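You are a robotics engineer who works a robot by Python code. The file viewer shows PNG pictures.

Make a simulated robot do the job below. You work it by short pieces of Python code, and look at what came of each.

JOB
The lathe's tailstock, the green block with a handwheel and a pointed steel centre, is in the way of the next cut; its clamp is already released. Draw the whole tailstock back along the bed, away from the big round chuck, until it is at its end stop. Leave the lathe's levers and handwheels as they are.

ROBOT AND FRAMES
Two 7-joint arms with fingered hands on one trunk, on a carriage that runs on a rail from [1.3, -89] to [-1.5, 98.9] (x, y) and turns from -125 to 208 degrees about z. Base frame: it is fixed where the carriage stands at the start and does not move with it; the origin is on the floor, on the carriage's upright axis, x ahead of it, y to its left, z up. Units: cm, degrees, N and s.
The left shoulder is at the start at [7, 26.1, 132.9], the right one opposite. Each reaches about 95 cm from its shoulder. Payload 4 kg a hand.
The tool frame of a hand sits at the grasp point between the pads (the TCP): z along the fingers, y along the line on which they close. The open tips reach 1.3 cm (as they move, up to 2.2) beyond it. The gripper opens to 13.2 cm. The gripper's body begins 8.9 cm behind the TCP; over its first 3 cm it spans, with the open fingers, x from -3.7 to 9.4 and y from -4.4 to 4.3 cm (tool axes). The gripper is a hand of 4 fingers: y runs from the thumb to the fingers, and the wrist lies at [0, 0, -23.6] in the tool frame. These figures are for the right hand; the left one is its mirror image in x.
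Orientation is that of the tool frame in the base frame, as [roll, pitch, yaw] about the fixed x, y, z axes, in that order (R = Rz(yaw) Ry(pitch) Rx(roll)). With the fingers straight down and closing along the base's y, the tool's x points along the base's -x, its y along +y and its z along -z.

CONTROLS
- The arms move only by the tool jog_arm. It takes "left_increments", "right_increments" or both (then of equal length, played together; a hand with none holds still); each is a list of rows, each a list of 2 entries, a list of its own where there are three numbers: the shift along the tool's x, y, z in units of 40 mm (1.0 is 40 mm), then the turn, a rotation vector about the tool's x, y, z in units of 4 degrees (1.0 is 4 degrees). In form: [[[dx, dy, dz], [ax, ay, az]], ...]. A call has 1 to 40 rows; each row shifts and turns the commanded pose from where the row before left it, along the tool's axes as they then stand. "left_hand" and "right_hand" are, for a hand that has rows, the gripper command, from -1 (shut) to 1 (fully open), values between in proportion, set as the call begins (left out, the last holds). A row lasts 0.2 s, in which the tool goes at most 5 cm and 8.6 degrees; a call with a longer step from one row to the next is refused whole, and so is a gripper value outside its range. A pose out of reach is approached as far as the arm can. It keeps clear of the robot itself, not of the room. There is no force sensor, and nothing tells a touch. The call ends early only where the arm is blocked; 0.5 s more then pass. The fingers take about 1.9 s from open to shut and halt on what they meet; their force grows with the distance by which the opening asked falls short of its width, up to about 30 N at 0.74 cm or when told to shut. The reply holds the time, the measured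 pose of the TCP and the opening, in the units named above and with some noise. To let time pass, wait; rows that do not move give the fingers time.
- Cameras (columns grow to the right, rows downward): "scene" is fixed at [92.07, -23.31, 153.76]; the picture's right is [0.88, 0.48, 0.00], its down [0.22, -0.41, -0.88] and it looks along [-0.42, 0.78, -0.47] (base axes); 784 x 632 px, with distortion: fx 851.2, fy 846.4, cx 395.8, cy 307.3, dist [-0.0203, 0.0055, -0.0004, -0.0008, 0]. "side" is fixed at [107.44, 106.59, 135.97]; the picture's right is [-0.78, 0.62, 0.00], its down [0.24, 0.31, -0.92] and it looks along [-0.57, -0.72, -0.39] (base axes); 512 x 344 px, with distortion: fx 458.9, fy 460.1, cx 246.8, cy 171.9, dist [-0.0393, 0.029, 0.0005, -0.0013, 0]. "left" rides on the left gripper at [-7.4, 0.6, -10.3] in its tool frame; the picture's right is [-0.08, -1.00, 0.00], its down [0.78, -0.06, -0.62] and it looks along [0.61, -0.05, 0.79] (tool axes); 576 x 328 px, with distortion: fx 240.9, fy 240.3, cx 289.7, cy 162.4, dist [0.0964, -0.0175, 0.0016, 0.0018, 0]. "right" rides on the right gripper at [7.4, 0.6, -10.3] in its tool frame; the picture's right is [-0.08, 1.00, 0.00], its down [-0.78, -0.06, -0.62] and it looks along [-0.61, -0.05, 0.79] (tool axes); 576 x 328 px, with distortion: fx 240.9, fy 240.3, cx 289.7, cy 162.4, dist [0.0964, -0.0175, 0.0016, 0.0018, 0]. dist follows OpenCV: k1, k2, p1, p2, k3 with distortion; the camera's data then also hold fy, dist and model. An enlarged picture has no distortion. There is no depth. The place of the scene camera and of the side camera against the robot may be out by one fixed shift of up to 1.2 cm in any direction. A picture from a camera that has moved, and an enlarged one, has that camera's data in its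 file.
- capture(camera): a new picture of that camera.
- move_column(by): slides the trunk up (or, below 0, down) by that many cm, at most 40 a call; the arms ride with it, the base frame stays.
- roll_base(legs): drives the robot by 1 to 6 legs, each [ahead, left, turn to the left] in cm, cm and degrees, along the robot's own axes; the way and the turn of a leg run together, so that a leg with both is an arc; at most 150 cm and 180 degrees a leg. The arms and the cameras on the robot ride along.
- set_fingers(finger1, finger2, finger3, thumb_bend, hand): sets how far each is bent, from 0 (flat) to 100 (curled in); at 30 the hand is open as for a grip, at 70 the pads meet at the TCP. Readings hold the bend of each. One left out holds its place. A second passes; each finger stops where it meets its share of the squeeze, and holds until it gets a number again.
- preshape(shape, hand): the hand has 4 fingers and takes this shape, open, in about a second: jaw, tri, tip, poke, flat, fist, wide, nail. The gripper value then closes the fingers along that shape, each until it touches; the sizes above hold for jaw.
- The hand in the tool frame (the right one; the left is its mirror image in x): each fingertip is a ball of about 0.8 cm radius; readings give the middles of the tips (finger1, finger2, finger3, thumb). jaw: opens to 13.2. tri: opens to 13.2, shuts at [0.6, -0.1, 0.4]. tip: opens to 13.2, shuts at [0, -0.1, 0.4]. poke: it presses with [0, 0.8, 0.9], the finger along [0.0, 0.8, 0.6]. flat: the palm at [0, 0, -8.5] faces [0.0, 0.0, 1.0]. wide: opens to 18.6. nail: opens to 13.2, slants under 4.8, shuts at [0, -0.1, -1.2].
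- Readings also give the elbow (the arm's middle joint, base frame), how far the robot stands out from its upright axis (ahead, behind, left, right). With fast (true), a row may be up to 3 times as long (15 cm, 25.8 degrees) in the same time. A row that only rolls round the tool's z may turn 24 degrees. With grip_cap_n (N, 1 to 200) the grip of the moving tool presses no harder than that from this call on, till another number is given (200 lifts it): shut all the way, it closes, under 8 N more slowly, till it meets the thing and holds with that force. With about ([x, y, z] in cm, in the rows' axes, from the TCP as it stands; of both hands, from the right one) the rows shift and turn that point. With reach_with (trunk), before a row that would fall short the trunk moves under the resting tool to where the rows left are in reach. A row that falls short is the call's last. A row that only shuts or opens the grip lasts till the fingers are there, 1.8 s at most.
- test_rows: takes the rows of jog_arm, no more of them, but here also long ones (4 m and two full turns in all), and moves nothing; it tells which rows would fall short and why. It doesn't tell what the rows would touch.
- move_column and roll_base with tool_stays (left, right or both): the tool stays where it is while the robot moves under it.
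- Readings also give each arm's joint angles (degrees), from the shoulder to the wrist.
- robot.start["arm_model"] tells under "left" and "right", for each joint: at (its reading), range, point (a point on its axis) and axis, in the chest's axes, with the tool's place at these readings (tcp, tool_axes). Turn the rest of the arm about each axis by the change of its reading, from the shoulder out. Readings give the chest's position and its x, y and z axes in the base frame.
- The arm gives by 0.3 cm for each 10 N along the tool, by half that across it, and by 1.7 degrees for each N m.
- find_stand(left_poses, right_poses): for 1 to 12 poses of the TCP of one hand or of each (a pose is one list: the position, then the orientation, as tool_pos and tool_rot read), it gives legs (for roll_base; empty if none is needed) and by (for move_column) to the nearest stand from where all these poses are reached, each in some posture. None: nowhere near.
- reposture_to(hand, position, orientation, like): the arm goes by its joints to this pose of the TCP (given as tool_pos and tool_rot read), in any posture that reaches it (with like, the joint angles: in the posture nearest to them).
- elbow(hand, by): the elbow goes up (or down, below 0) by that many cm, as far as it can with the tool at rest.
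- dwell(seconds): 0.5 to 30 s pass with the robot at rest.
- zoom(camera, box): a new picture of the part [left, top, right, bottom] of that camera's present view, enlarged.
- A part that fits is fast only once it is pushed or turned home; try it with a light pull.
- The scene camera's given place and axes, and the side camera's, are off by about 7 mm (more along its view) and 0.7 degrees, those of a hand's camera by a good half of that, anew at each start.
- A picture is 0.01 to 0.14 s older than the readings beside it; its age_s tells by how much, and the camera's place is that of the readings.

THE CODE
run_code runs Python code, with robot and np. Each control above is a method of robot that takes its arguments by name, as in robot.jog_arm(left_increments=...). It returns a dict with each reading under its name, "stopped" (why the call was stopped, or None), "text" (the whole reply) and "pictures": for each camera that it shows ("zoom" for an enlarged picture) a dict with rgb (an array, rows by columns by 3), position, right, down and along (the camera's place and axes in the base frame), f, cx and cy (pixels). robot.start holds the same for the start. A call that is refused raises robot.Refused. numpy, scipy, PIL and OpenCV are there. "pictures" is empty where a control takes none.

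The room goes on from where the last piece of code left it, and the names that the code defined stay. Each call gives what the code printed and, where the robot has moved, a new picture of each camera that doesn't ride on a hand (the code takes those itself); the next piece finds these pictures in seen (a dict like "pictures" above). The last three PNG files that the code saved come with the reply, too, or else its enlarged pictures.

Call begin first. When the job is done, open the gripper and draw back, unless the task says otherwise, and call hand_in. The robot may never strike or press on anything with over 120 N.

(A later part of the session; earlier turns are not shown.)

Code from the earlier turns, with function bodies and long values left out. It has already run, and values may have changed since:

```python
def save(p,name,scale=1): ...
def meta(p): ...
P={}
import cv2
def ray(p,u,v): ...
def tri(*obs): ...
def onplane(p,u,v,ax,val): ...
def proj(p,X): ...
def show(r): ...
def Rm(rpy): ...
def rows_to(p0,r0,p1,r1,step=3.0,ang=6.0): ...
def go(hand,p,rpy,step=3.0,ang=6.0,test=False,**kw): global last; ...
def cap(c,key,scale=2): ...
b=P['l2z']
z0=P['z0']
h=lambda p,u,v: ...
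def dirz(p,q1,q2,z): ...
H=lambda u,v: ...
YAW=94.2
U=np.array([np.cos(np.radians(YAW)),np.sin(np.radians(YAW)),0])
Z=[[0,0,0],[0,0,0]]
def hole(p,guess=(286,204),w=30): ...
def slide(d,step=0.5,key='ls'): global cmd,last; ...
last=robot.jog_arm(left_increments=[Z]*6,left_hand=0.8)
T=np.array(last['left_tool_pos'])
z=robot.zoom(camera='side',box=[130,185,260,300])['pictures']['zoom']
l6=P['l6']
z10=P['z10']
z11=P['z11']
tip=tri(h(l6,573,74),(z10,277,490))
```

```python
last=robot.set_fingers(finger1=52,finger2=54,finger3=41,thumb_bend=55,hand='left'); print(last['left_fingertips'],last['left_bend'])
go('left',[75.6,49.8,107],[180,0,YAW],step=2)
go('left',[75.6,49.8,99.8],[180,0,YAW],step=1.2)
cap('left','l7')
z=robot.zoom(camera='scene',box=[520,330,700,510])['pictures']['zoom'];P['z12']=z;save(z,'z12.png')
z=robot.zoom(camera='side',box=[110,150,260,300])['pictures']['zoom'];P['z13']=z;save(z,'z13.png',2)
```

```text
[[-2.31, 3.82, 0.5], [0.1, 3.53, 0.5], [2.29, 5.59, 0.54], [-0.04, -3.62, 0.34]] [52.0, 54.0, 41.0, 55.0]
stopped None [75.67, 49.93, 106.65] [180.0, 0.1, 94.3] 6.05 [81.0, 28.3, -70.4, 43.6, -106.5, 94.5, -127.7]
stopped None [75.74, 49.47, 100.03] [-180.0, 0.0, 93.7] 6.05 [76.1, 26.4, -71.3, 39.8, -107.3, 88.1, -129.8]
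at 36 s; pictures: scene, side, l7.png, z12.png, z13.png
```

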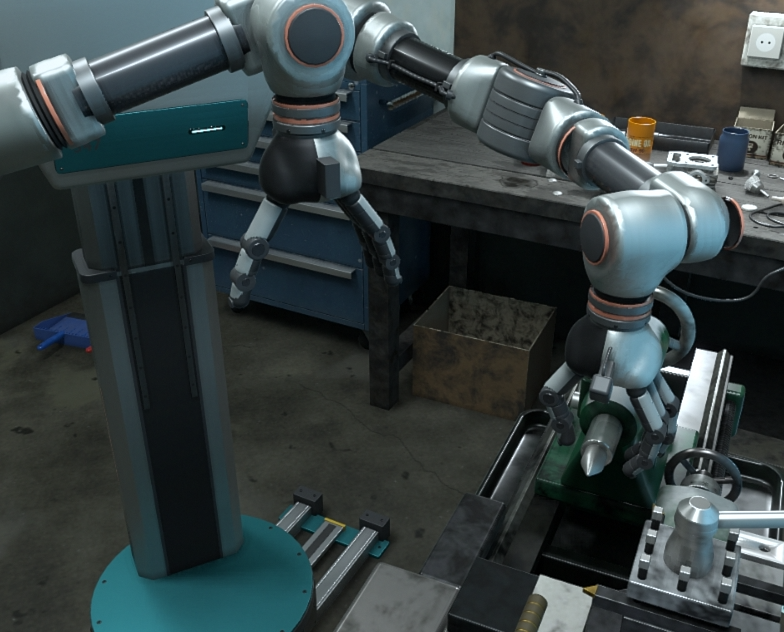

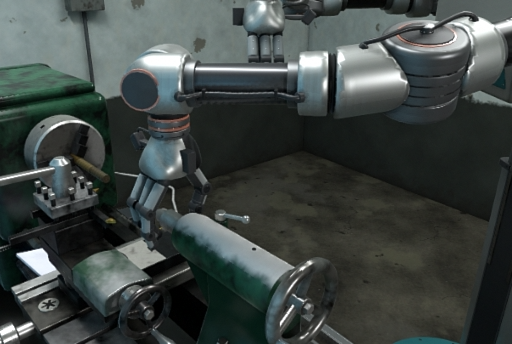

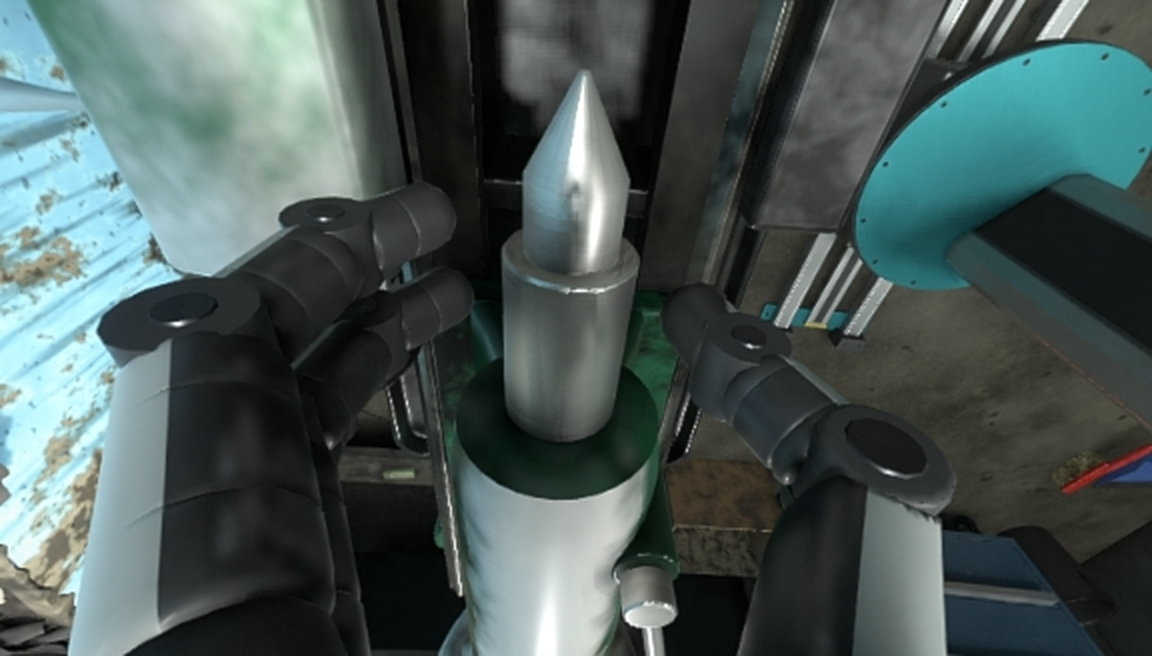

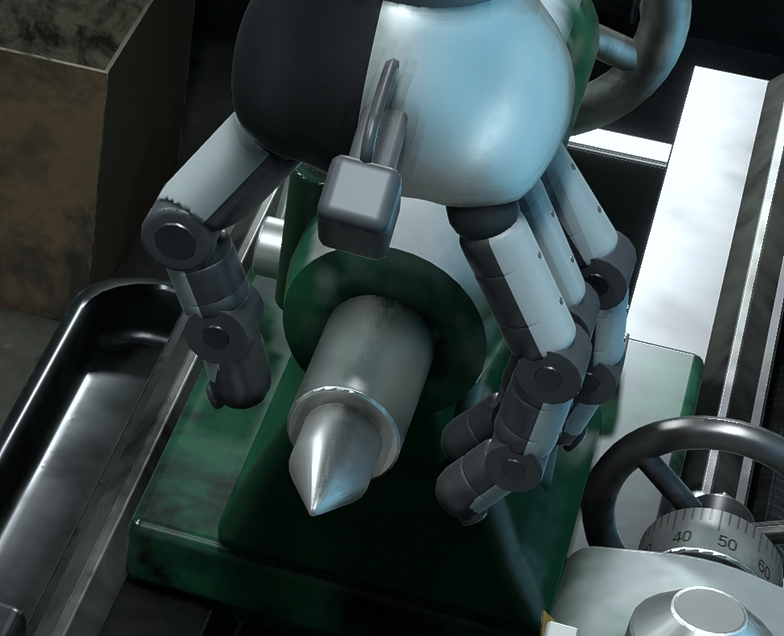

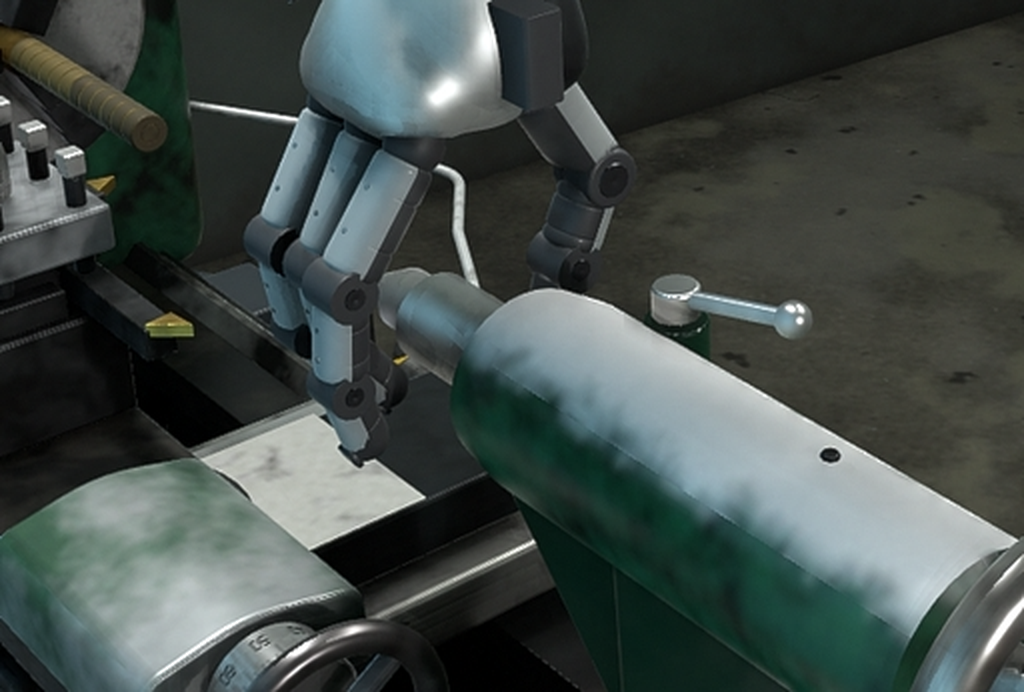

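```python
go('left',[75.72,49.6,99.75],[180,0,YAW],step=0.5)
last=robot.set_fingers(finger1=57,finger2=58.5,finger3=43,thumb_bend=59.5,hand='left'); print(last['left_fingertips'],last['left_bend'],last['left_tool_pos'],last['left_tool_rot'])
cap('left','l8')
T0=np.array(last['left_tool_pos']); R0=Rm(last['left_tool_rot']); Ut=R0.inv().apply(U); cmd=0.0
# tailstock travel from the scene camera: the centre's point / oil hole from the side camera
def oil_side():
    p=robot.capture(camera='side')['pictures']['side']; return p
def slide(d,step=0.4,key='ls'):
    global last,cmd
    n=int(np.ceil(abs(d)/step-1e-6))
    last=robot.jog_arm(left_increments=[[(Ut*d/n/4).tolist(),[0,0,0]]]*n); cmd+=d
    D=np.array(last['left_tool_pos'])-T0; s=D@U
    print('cmd',round(cmd,2),'got',s.round(2),'lag',(cmd-s).round(2),'off',(D-s*U).round(2),'rot',last['left_tool_rot'],'tips',np.array(last['left_fingertips'])[[1,3]].tolist(),'chest y',last['chest position'][1],'stopped',last['stopped'])
    return cmd-s
slide(2.0);slide(0.7)
cap('left','l9')
z=robot.zoom(camera='scene',box=[520,330,700,510])['pictures']['zoom'];P['z14']=z;save(z,'z14.png')
```

```text
stopped None [75.83, 49.69, 99.69] [-180.0, 0.1, 94.3] 6.05 [75.7, 26.7, -71.4, 40.0, -107.3, 87.9, -129.3]
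[[-2.28, 3.19, 0.49], [-0.02, 2.83, 0.56], [2.28, 5.29, 0.48], [-0.01, -2.79, 0.4]] [56.0, 58.0, 43.0, 59.0] [75.81, 49.67, 99.71] [-180.0, 0.1, 94.3]
cmd 2.0 got 2.08 lag -0.08 off [-0.15 -0.01 -0.08] rot [179.9, 0.1, 94.3] tips [[-0.02, 2.83, 0.56], [-0.01, -2.79, 0.4]] chest y 66.33 stopped None
cmd 2.7 got 2.5 lag 0.2 off [-0.31 -0.02  0.08] rot [179.9, 0.2, 94.2] tips [[-0.02, 2.83, 0.56], [-0.01, -2.79, 0.4]] chest y 66.15 stopped None
at 39 s; pictures: scene, side, l8.png, l9.png, z14.png
```

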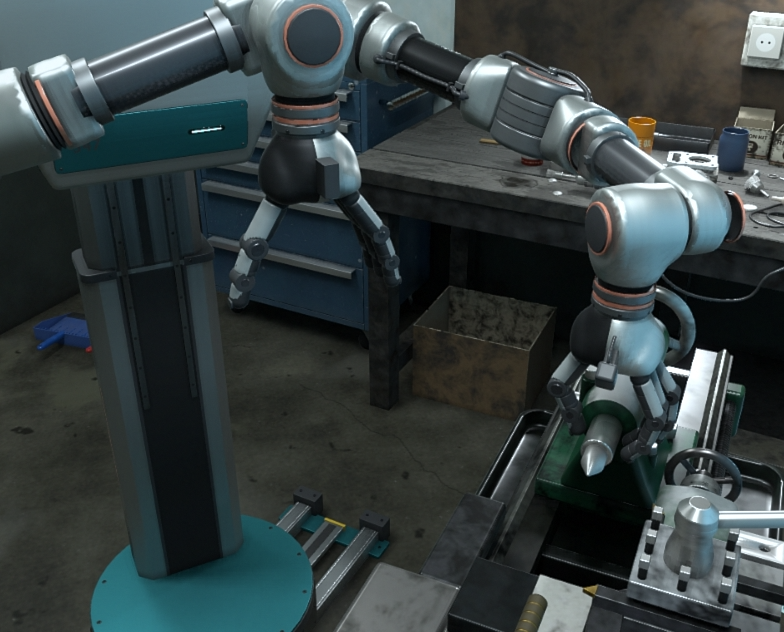

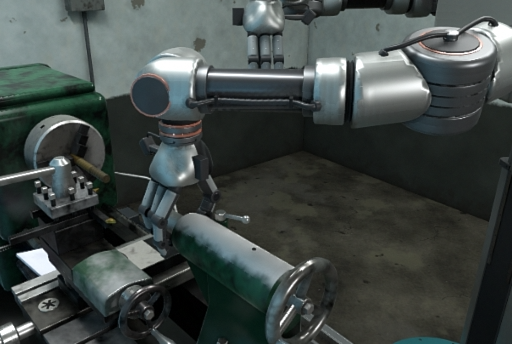

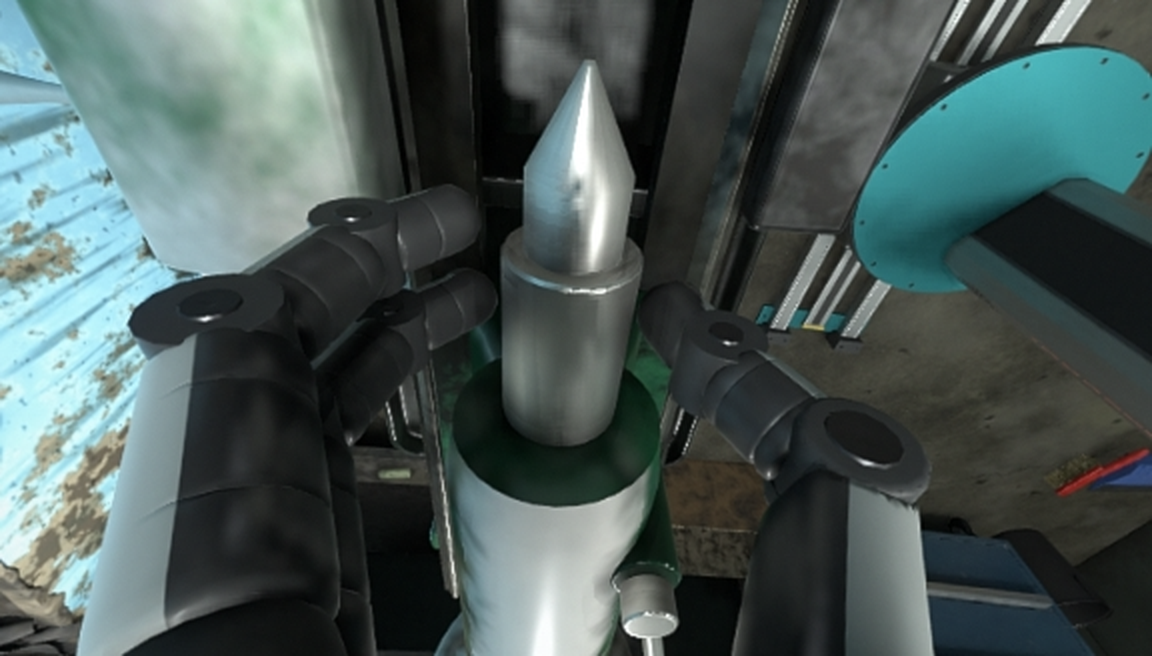

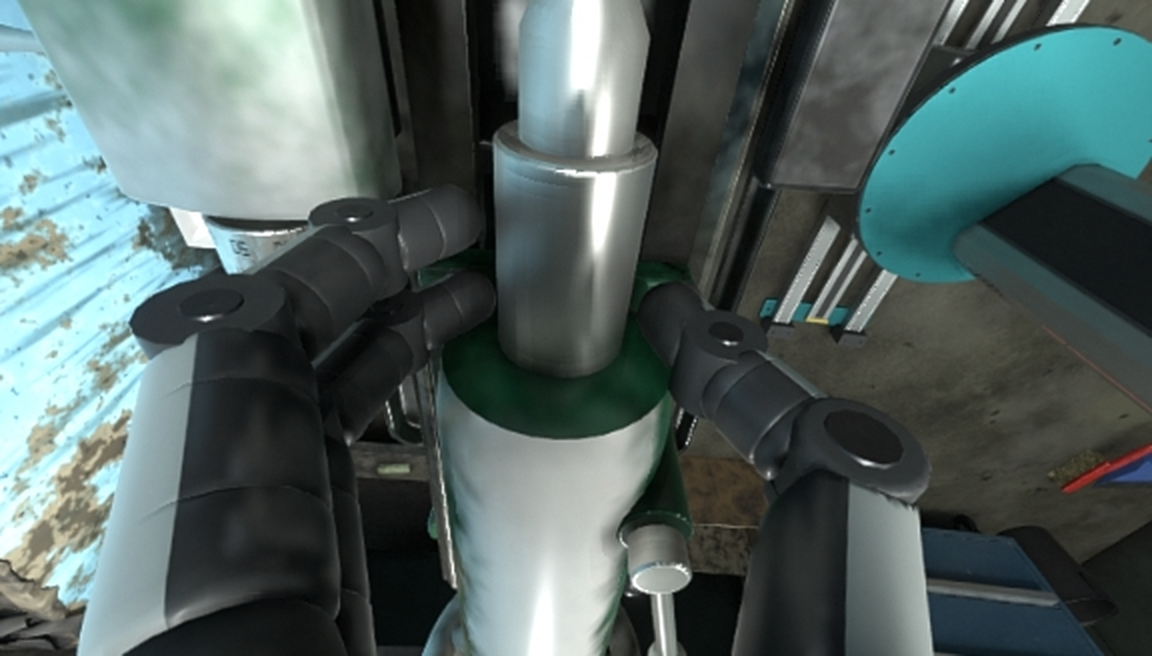

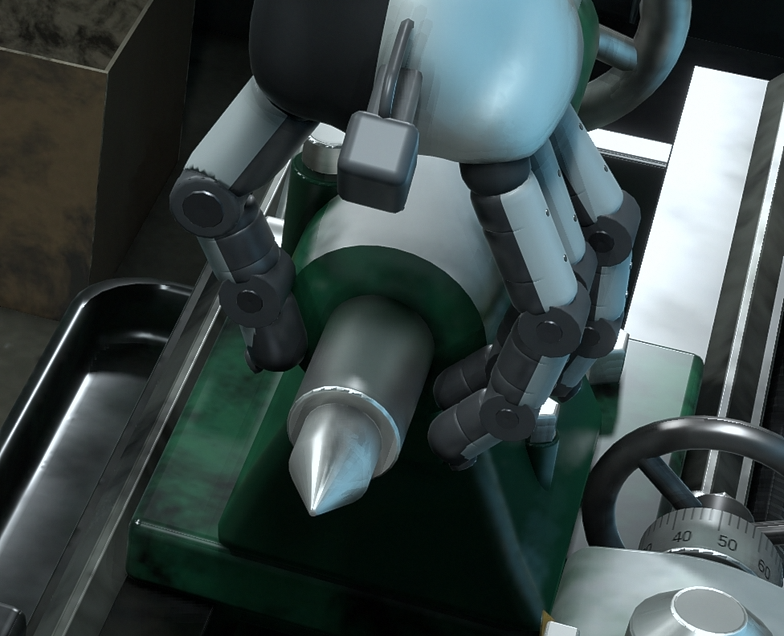

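```python
for d in [0.6,0.4,0.4,0.4,0.4,0.4,0.4,0.4]:
    lag=slide(d,0.2)
    if lag>1.25 or last['stopped']: break
cap('left','l10')
z=robot.zoom(camera='scene',box=[520,330,700,510])['pictures']['zoom'];P['z15']=z;save(z,'z15.png')
```

```text
cmd 3.3 got 2.62 lag 0.68 off [-0.24 -0.02  0.03] rot [180.0, 0.4, 94.2] tips [[0.05, 3.05, 0.57], [0.02, -2.83, 0.5]] chest y 66.02 stopped None
cmd 3.7 got 2.67 lag 1.03 off [-0.21 -0.02 -0.01] rot [179.9, 0.5, 94.0] tips [[0.05, 3.05, 0.57], [-0.06, -2.87, 0.46]] chest y 65.99 stopped None
cmd 4.1 got 3.2 lag 0.9 off [-0.19 -0.01 -0.07] rot [179.8, 0.5, 94.0] tips [[0.0, 2.91, 0.45], [0.0, -2.86, 0.4]] chest y 66.04 stopped None
cmd 4.5 got 3.45 lag 1.05 off [-0.31 -0.02 -0.08] rot [179.8, 0.6, 94.0] tips [[0.0, 2.91, 0.45], [0.0, -2.86, 0.4]] chest y 66.03 stopped None
cmd 4.9 got 3.92 lag 0.98 off [-0.24 -0.02  0.05] rot [179.9, 0.6, 94.0] tips [[0.0, 2.91, 0.45], [0.0, -2.86, 0.4]] chest y 66.03 stopped None
cmd 5.3 got 4.34 lag 0.96 off [-0.33 -0.02 -0.06] rot [179.9, 0.6, 94.0] tips [[-0.01, 2.87, 0.68], [0.0, -2.86, 0.4]] chest y 66.03 stopped None
cmd 5.7 got 4.74 lag 0.96 off [-0.3  -0.02 -0.07] rot [179.9, 0.6, 94.0] tips [[-0.01, 2.87, 0.68], [0.0, -2.86, 0.4]] chest y 66.03 stopped None
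cmd 6.1 got 5.19 lag 0.91 off [-0.39 -0.03  0.03] rot [179.9, 0.6, 93.9] tips [[-0.01, 2.87, 0.68], [0.02, -2.77, 0.32]] chest y 65.98 stopped None
at 46 s; pictures: scene, side, l10.png, z15.png
```

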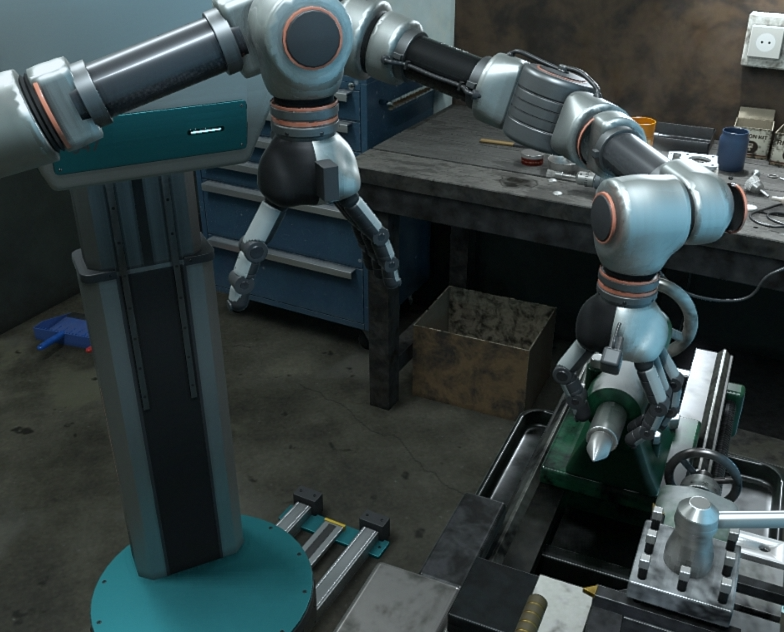

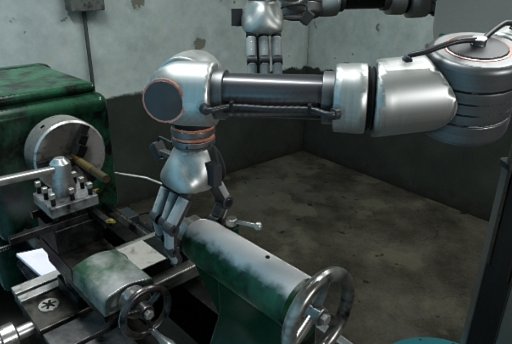

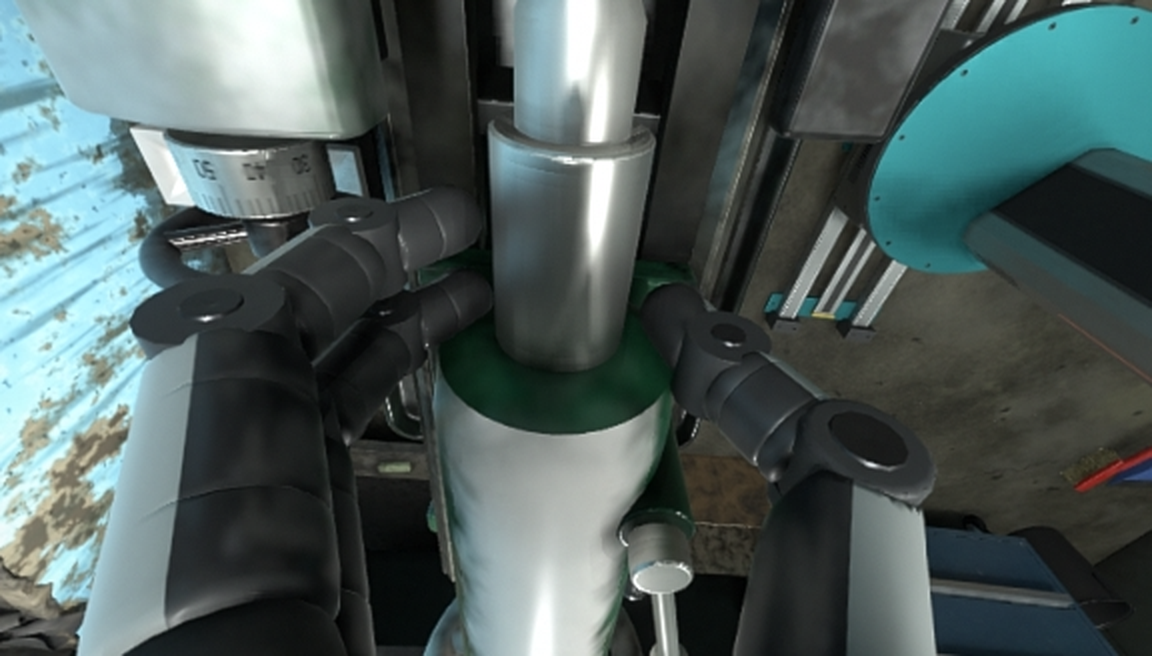

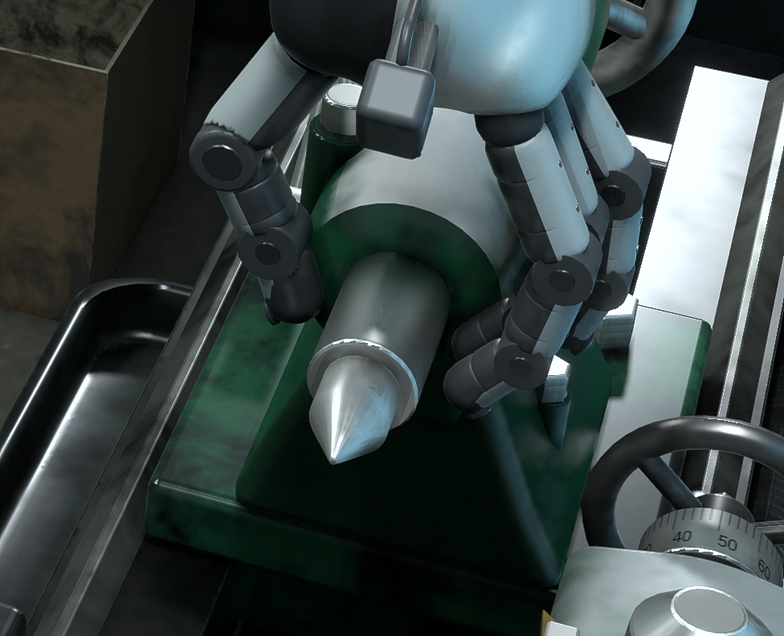

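```python
for i in range(16):
    lag=slide(0.5,0.25)
    if lag>1.27 or last['stopped']: break
cap('left','l11')
z=robot.zoom(camera='scene',box=[560,240,784,464])['pictures']['zoom'];P['z16']=z;save(z,'z16.png')
```

```text
cmd 6.6 got 5.62 lag 0.98 off [-0.48 -0.04 -0.08] rot [179.9, 0.7, 93.9] tips [[-0.01, 2.87, 0.68], [0.02, -2.77, 0.32]] chest y 66.0 stopped None
cmd 7.1 got 6.23 lag 0.87 off [-0.32 -0.02 -0.11] rot [179.9, 0.6, 93.9] tips [[-0.01, 2.87, 0.68], [-0.02, -2.9, 0.28]] chest y 65.98 stopped None
cmd 7.6 got 6.59 lag 1.01 off [-0.4  -0.03 -0.07] rot [179.9, 0.7, 93.9] tips [[-0.01, 2.87, 0.68], [-0.02, -2.9, 0.28]] chest y 65.99 stopped None
cmd 8.1 got 7.13 lag 0.97 off [-0.39 -0.03 -0.19] rot [179.9, 0.6, 93.9] tips [[-0.01, 2.87, 0.68], [-0.02, -2.9, 0.28]] chest y 66.02 stopped None
cmd 8.6 got 7.57 lag 1.03 off [-0.26 -0.02 -0.01] rot [179.9, 0.6, 93.9] tips [[-0.01, 2.87, 0.68], [-0.02, -2.9, 0.28]] chest y 65.99 stopped None
cmd 9.1 got 8.16 lag 0.94 off [-0.33 -0.02  0.05] rot [179.9, 0.6, 94.0] tips [[-0.01, 2.87, 0.68], [-0.02, -2.9, 0.28]] chest y 66.02 stopped None
cmd 9.6 got 8.66 lag 0.94 off [-0.22 -0.02 -0.06] rot [179.9, 0.6, 93.9] tips [[-0.01, 2.87, 0.68], [-0.02, -2.9, 0.28]] chest y 66.01 stopped None
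cmd 10.1 got 9.19 lag 0.91 off [-0.31 -0.02 -0.11] rot [179.9, 0.6, 93.9] tips [[-0.01, 2.87, 0.68], [-0.02, -2.9, 0.28]] chest y 66.01 stopped None
cmd 10.6 got 9.67 lag 0.93 off [-0.2  -0.01 -0.04] rot [179.9, 0.6, 93.9] tips [[-0.01, 2.87, 0.68], [-0.02, -2.9, 0.28]] chest y 66.01 stopped None
cmd 11.1 got 10.21 lag 0.89 off [-0.24 -0.02  0.  ] rot [-180.0, 0.6, 94.0] tips [[-0.01, 2.87, 0.68], [-0.02, -2.9, 0.28]] chest y 65.98 stopped None
cmd 11.6 got 10.66 lag 0.94 off [-0.27 -0.02 -0.12] rot [179.9, 0.6, 93.9] tips [[-0.01, 2.87, 0.68], [-0.02, -2.9, 0.28]] chest y 66.0 stopped None
cmd 12.1 got 11.09 lag 1.01 off [-0.28 -0.02 -0.09] rot [179.9, 0.7, 93.9] tips [[-0.01, 2.87, 0.68], [-0.02, -2.9, 0.28]] chest y 65.99 stopped None
cmd 12.6 got 11.67 lag 0.93 off [-0.26 -0.02 -0.01] rot [179.9, 0.7, 93.9] tips [[-0.01, 2.87, 0.68], [-0.02, -2.9, 0.28]] chest y 66.01 stopped None
cmd 13.1 got 12.14 lag 0.96 off [-0.33 -0.02  0.1 ] rot [179.9, 0.7, 93.9] tips [[-0.01, 2.87, 0.68], [-0.02, -2.9, 0.28]] chest y 66.01 stopped None
cmd 13.6 got 12.58 lag 1.02 off [-0.36 -0.03  0.01] rot [179.9, 0.7, 93.9] tips [[-0.01, 2.87, 0.68], [-0.02, -2.9, 0.28]] chest y 66.0 stopped None
cmd 14.1 got 13.14 lag 0.96 off [-0.24 -0.02  0.05] rot [-180.0, 0.7, 94.0] tips [[-0.01, 2.87, 0.68], [-0.02, -2.9, 0.28]] chest y 66.01 stopped None
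at 59 s; pictures: scene, side, l11.png, z16.png
```

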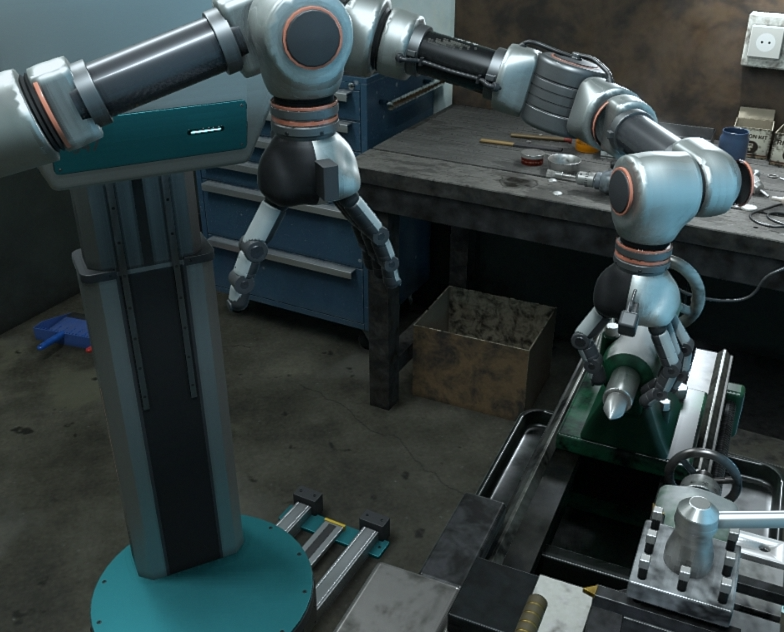

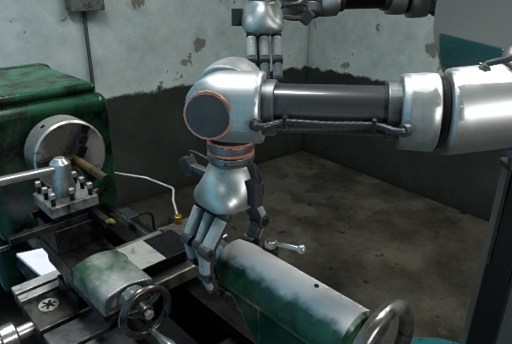

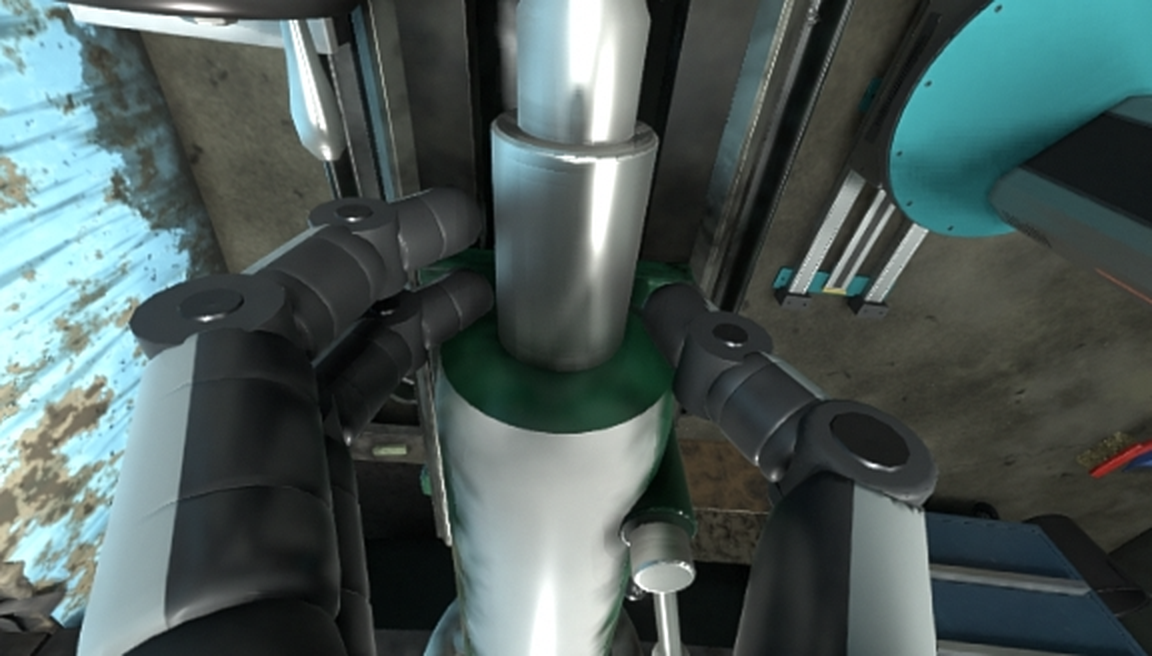

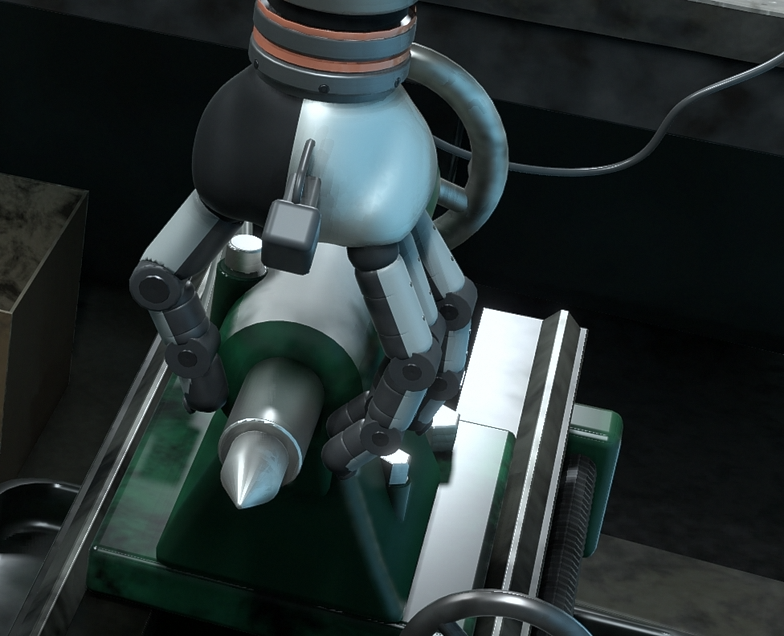

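```python
for i in range(24):
    lag=slide(0.5,0.25)
    if lag>1.22 or last['stopped']: break
cap('left','l12')
z=robot.zoom(camera='scene',box=[560,220,784,444])['pictures']['zoom'];P['z17']=z;save(z,'z17.png')
```

```text
cmd 14.6 got 13.64 lag 0.96 off [-0.33 -0.02  0.02] rot [-180.0, 0.6, 93.9] tips [[-0.01, 2.87, 0.68], [-0.02, -2.9, 0.28]] chest y 65.98 stopped None
cmd 15.1 got 14.03 lag 1.07 off [-0.26 -0.02 -0.11] rot [-180.0, 0.7, 93.9] tips [[-0.01, 2.87, 0.68], [-0.02, -2.9, 0.28]] chest y 65.89 stopped None
cmd 15.6 got 14.68 lag 0.92 off [-0.22 -0.02 -0.08] rot [-180.0, 0.6, 94.0] tips [[-0.01, 2.87, 0.68], [-0.02, -2.9, 0.28]] chest y 65.89 stopped None
cmd 16.1 got 15.09 lag 1.01 off [-0.32 -0.02 -0.07] rot [179.9, 0.6, 93.9] tips [[-0.01, 2.87, 0.68], [-0.02, -2.9, 0.28]] chest y 65.88 stopped None
cmd 16.6 got 15.66 lag 0.94 off [-0.23 -0.02 -0.1 ] rot [-180.0, 0.6, 94.0] tips [[-0.01, 2.87, 0.68], [-0.02, -2.9, 0.28]] chest y 65.92 stopped None
cmd 17.1 got 16.18 lag 0.92 off [-0.38 -0.03 -0.02] rot [-180.0, 0.6, 94.0] tips [[-0.01, 2.87, 0.68], [-0.02, -2.9, 0.28]] chest y 65.91 stopped None
cmd 17.6 got 16.61 lag 0.99 off [-0.29 -0.02 -0.1 ] rot [-180.0, 0.6, 93.9] tips [[-0.01, 2.87, 0.68], [-0.02, -2.9, 0.28]] chest y 65.91 stopped None
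cmd 18.1 got 17.2 lag 0.9 off [-0.37 -0.03 -0.05] rot [179.9, 0.6, 93.9] tips [[0.02, 2.97, 0.61], [-0.02, -2.9, 0.28]] chest y 66.02 stopped None
cmd 18.6 got 17.72 lag 0.88 off [-0.33 -0.02 -0.09] rot [-180.0, 0.6, 93.9] tips [[0.02, 2.97, 0.61], [-0.02, -2.9, 0.28]] chest y 66.01 stopped None
cmd 19.1 got 18.26 lag 0.84 off [-0.43 -0.03  0.  ] rot [-180.0, 0.6, 93.9] tips [[0.02, 2.97, 0.61], [-0.02, -2.9, 0.28]] chest y 66.01 stopped None
cmd 19.6 got 18.43 lag 1.17 off [-0.31 -0.02 -0.07] rot [-180.0, 0.6, 93.9] tips [[0.02, 2.97, 0.61], [-0.02, -2.9, 0.28]] chest y 66.01 stopped None
cmd 20.1 got 18.96 lag 1.14 off [-0.33 -0.02 -0.03] rot [-180.0, 0.6, 93.9] tips [[-0.05, 2.86, 0.57], [-0.02, -2.9, 0.28]] chest y 65.98 stopped None
cmd 20.6 got 19.62 lag 0.98 off [-0.27 -0.02 -0.12] rot [-180.0, 0.6, 94.0] tips [[-0.05, 2.86, 0.57], [-0.02, -2.9, 0.28]] chest y 66.03 stopped None
cmd 21.1 got 20.04 lag 1.06 off [-0.25 -0.02  0.04] rot [-180.0, 0.6, 93.9] tips [[-0.05, 2.86, 0.57], [-0.02, -2.9, 0.28]] chest y 66.0 stopped None
cmd 21.6 got 20.56 lag 1.04 off [-0.41 -0.03  0.06] rot [-180.0, 0.6, 93.9] tips [[-0.05, 2.86, 0.57], [-0.02, -2.9, 0.28]] chest y 65.99 stopped None
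cmd 22.1 got 21.04 lag 1.06 off [-0.31 -0.02  0.07] rot [179.9, 0.6, 93.9] tips [[-0.05, 2.86, 0.57], [-0.02, -2.9, 0.28]] chest y 66.02 stopped None
cmd 22.6 got 21.57 lag 1.03 off [-0.22 -0.02 -0.07] rot [179.9, 0.6, 93.9] tips [[-0.05, 2.86, 0.57], [-0.02, -2.9, 0.28]] chest y 66.02 stopped None
cmd 23.1 got 22.04 lag 1.06 off [-0.33 -0.02 -0.06] rot [-180.0, 0.6, 93.9] tips [[-0.05, 2.86, 0.57], [0.07, -3.0, 0.34]] chest y 65.96 stopped None
cmd 23.6 got 22.64 lag 0.96 off [-0.4  -0.03 -0.05] rot [-180.0, 0.6, 94.0] tips [[-0.05, 2.86, 0.57], [-0.01, -2.93, 0.43]] chest y 66.0 stopped None
cmd 24.1 got 23.04 lag 1.06 off [-0.3  -0.02 -0.03] rot [-180.0, 0.6, 93.9] tips [[-0.05, 2.86, 0.57], [-0.01, -2.93, 0.43]] chest y 65.93 stopped None
cmd 24.6 got 23.63 lag 0.97 off [-0.34 -0.02  0.01] rot [-180.0, 0.6, 94.0] tips [[-0.05, 2.86, 0.57], [-0.01, -2.93, 0.43]] chest y 65.94 stopped None
cmd 25.1 got 23.99 lag 1.11 off [-0.34 -0.03 -0.02] rot [-180.0, 0.6, 93.9] tips [[-0.05, 2.86, 0.57], [-0.11, -3.04, 0.35]] chest y 65.9 stopped None
cmd 25.6 got 24.52 lag 1.08 off [-0.18 -0.01  0.04] rot [-180.0, 0.6, 93.9] tips [[-0.05, 2.86, 0.57], [-0.11, -3.04, 0.35]] chest y 65.92 stopped None
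cmd 26.1 got 25.12 lag 0.98 off [-0.29 -0.02 -0.07] rot [179.9, 0.6, 93.9] tips [[-0.05, 2.86, 0.57], [-0.11, -3.04, 0.35]] chest y 65.96 stopped None
at 79 s; pictures: scene, side, l12.png, z17.png
```

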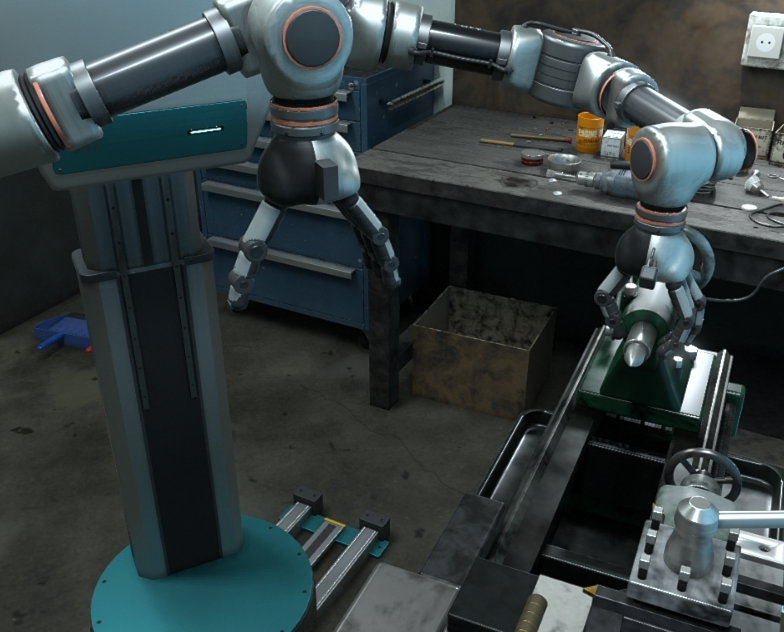

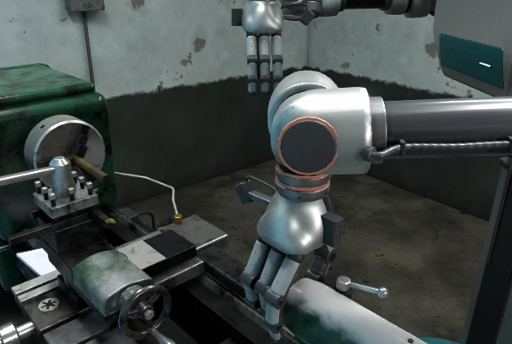

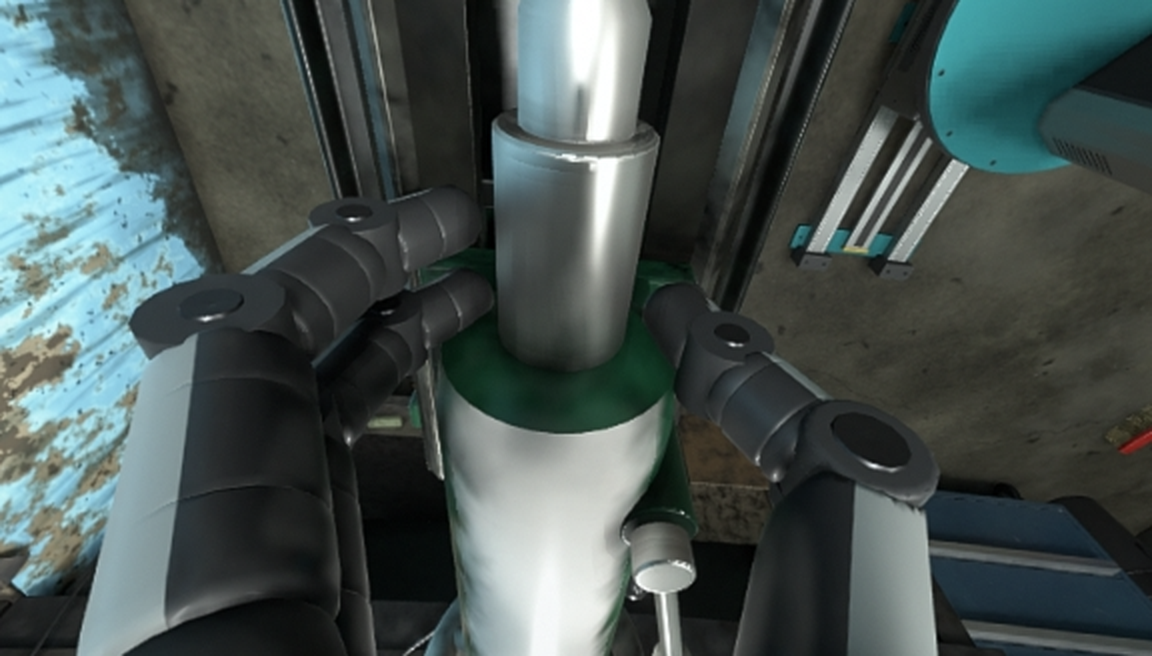

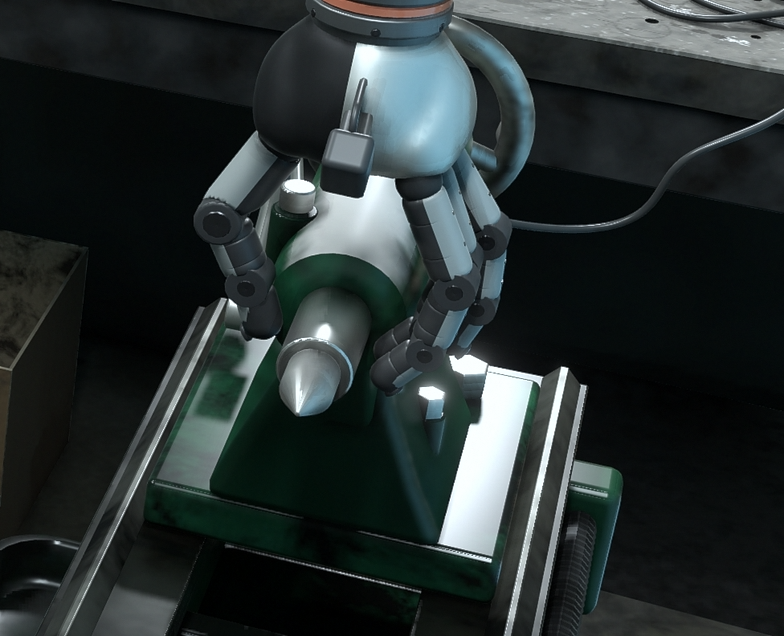

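```python
for i in range(14):
    lag=slide(0.4,0.2)
    if lag>1.27 or last['stopped']: break
cap('left','l13')
z=robot.zoom(camera='scene',box=[560,220,784,444])['pictures']['zoom'];P['z18']=z;save(z,'z18.png')
```

```text
cmd 26.5 got 25.5 lag 1.0 off [-0.32 -0.02 -0.08] rot [-180.0, 0.6, 93.9] tips [[-0.05, 2.86, 0.57], [-0.11, -3.04, 0.35]] chest y 65.94 stopped None
cmd 26.9 got 25.73 lag 1.17 off [-0.26 -0.02  0.07] rot [-180.0, 0.6, 93.9] tips [[-0.05, 2.86, 0.57], [-0.11, -3.04, 0.35]] chest y 65.93 stopped None
cmd 27.3 got 26.34 lag 0.96 off [-0.3  -0.02 -0.15] rot [179.9, 0.6, 93.9] tips [[-0.05, 2.86, 0.57], [-0.04, -3.0, 0.26]] chest y 65.95 stopped None
cmd 27.7 got 26.53 lag 1.17 off [-0.31 -0.02  0.12] rot [-180.0, 0.6, 93.9] tips [[-0.05, 2.86, 0.57], [-0.04, -3.0, 0.26]] chest y 65.94 stopped None
cmd 28.1 got 27.19 lag 0.91 off [-0.35 -0.03  0.04] rot [179.9, 0.7, 93.9] tips [[-0.05, 2.86, 0.57], [-0.04, -3.0, 0.26]] chest y 65.93 stopped None
cmd 28.5 got 27.41 lag 1.09 off [-0.27 -0.02 -0.03] rot [179.9, 0.7, 93.9] tips [[-0.05, 2.86, 0.57], [-0.04, -3.0, 0.26]] chest y 65.93 stopped None
cmd 28.9 got 27.91 lag 0.99 off [-0.29 -0.02 -0.07] rot [-180.0, 0.7, 93.9] tips [[-0.05, 2.86, 0.57], [-0.04, -3.0, 0.26]] chest y 65.87 stopped None
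cmd 29.3 got 28.22 lag 1.08 off [-0.42 -0.03 -0.08] rot [-180.0, 0.7, 93.9] tips [[-0.05, 2.86, 0.57], [-0.04, -3.0, 0.26]] chest y 65.87 stopped None
cmd 29.7 got 28.61 lag 1.09 off [-0.3  -0.02  0.01] rot [-180.0, 0.6, 93.9] tips [[-0.05, 2.86, 0.57], [0.01, -3.01, 0.43]] chest y 65.82 stopped None
cmd 30.1 got 28.65 lag 1.45 off [-0.3  -0.02  0.01] rot [-180.0, 0.7, 93.9] tips [[0.01, 2.96, 0.6], [0.01, -3.01, 0.43]] chest y 65.73 stopped None
at 87 s; pictures: scene, side, l13.png, z18.png
```

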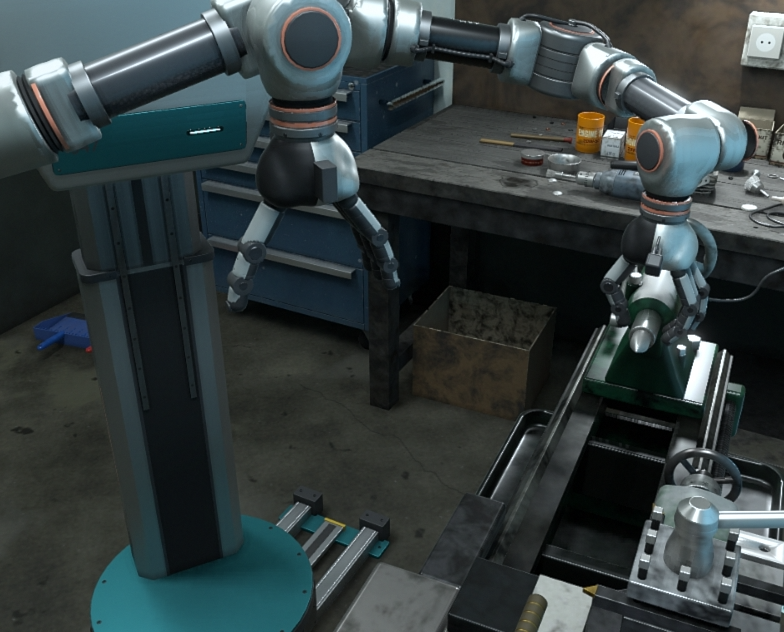

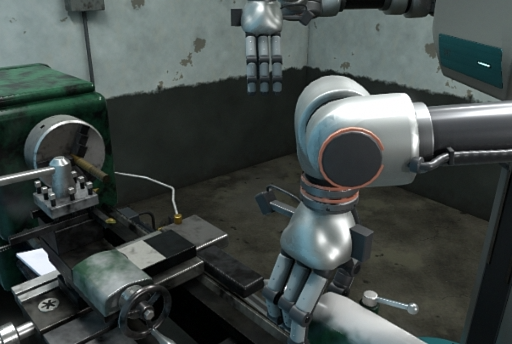

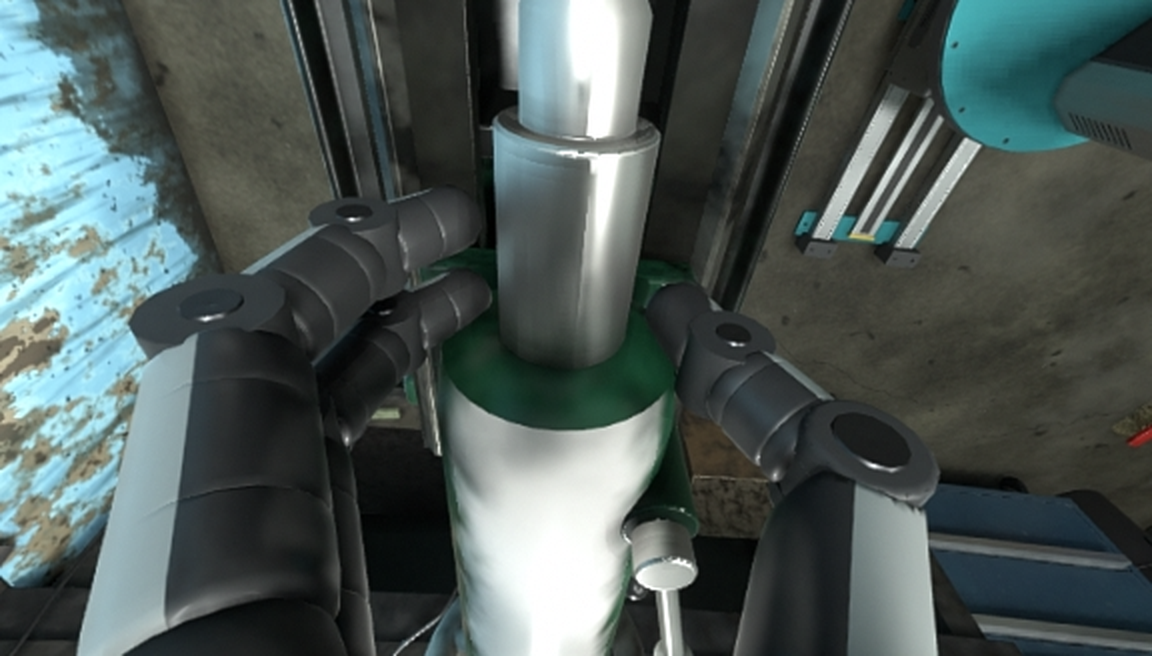

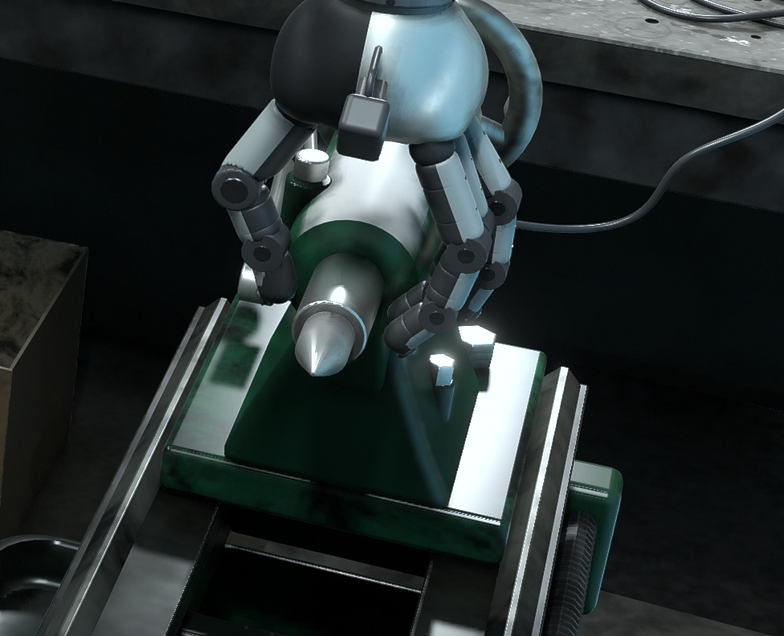

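```python
slide(0.2,0.1)
z=robot.zoom(camera='scene',box=[560,220,784,444])['pictures']['zoom'];P['z19']=z
def shift(p,q,box=(160,400,520,560)):
    g=lambda x:cv2.cvtColor(x['rgb'],cv2.COLOR_RGB2GRAY).astype(np.float32)
    A=g(p)[330:380,298:352];B=g(q)[310:400,278:372]
    m=cv2.matchTemplate(B,A,cv2.TM_CCOEFF_NORMED);j,i=np.unravel_index(m.argmax(),m.shape);return i-20,j-20,round(float(m.max()),3)
print('centre shift px (11 px per cm)',shift(P['z18'],P['z19']))
slide(-3.2,0.4)
z=robot.zoom(camera='scene',box=[560,220,784,444])['pictures']['zoom'];P['z20']=z;save(z,'z20.png')
print('after easing off',shift(P['z18'],P['z20']))
cap('left','l14')
```

```text
cmd 30.3 got 28.66 lag 1.64 off [-0.37 -0.03 -0.06] rot [-179.8, 0.8, 93.9] tips [[0.01, 3.01, 0.51], [-0.01, -2.77, 0.39]] chest y 65.71 stopped None
centre shift px (11 px per cm) (np.int64(0), np.int64(0), 1.0)
cmd 27.1 got 27.22 lag -0.12 off [-0.37 -0.03 -0.16] rot [-180.0, 0.1, 94.6] tips [[0.0, 2.99, 0.52], [-0.01, -2.77, 0.39]] chest y 66.23 stopped None
after easing off (np.int64(0), np.int64(0), 0.991)
at 90 s; pictures: scene, side, z20.png, l14.png
```

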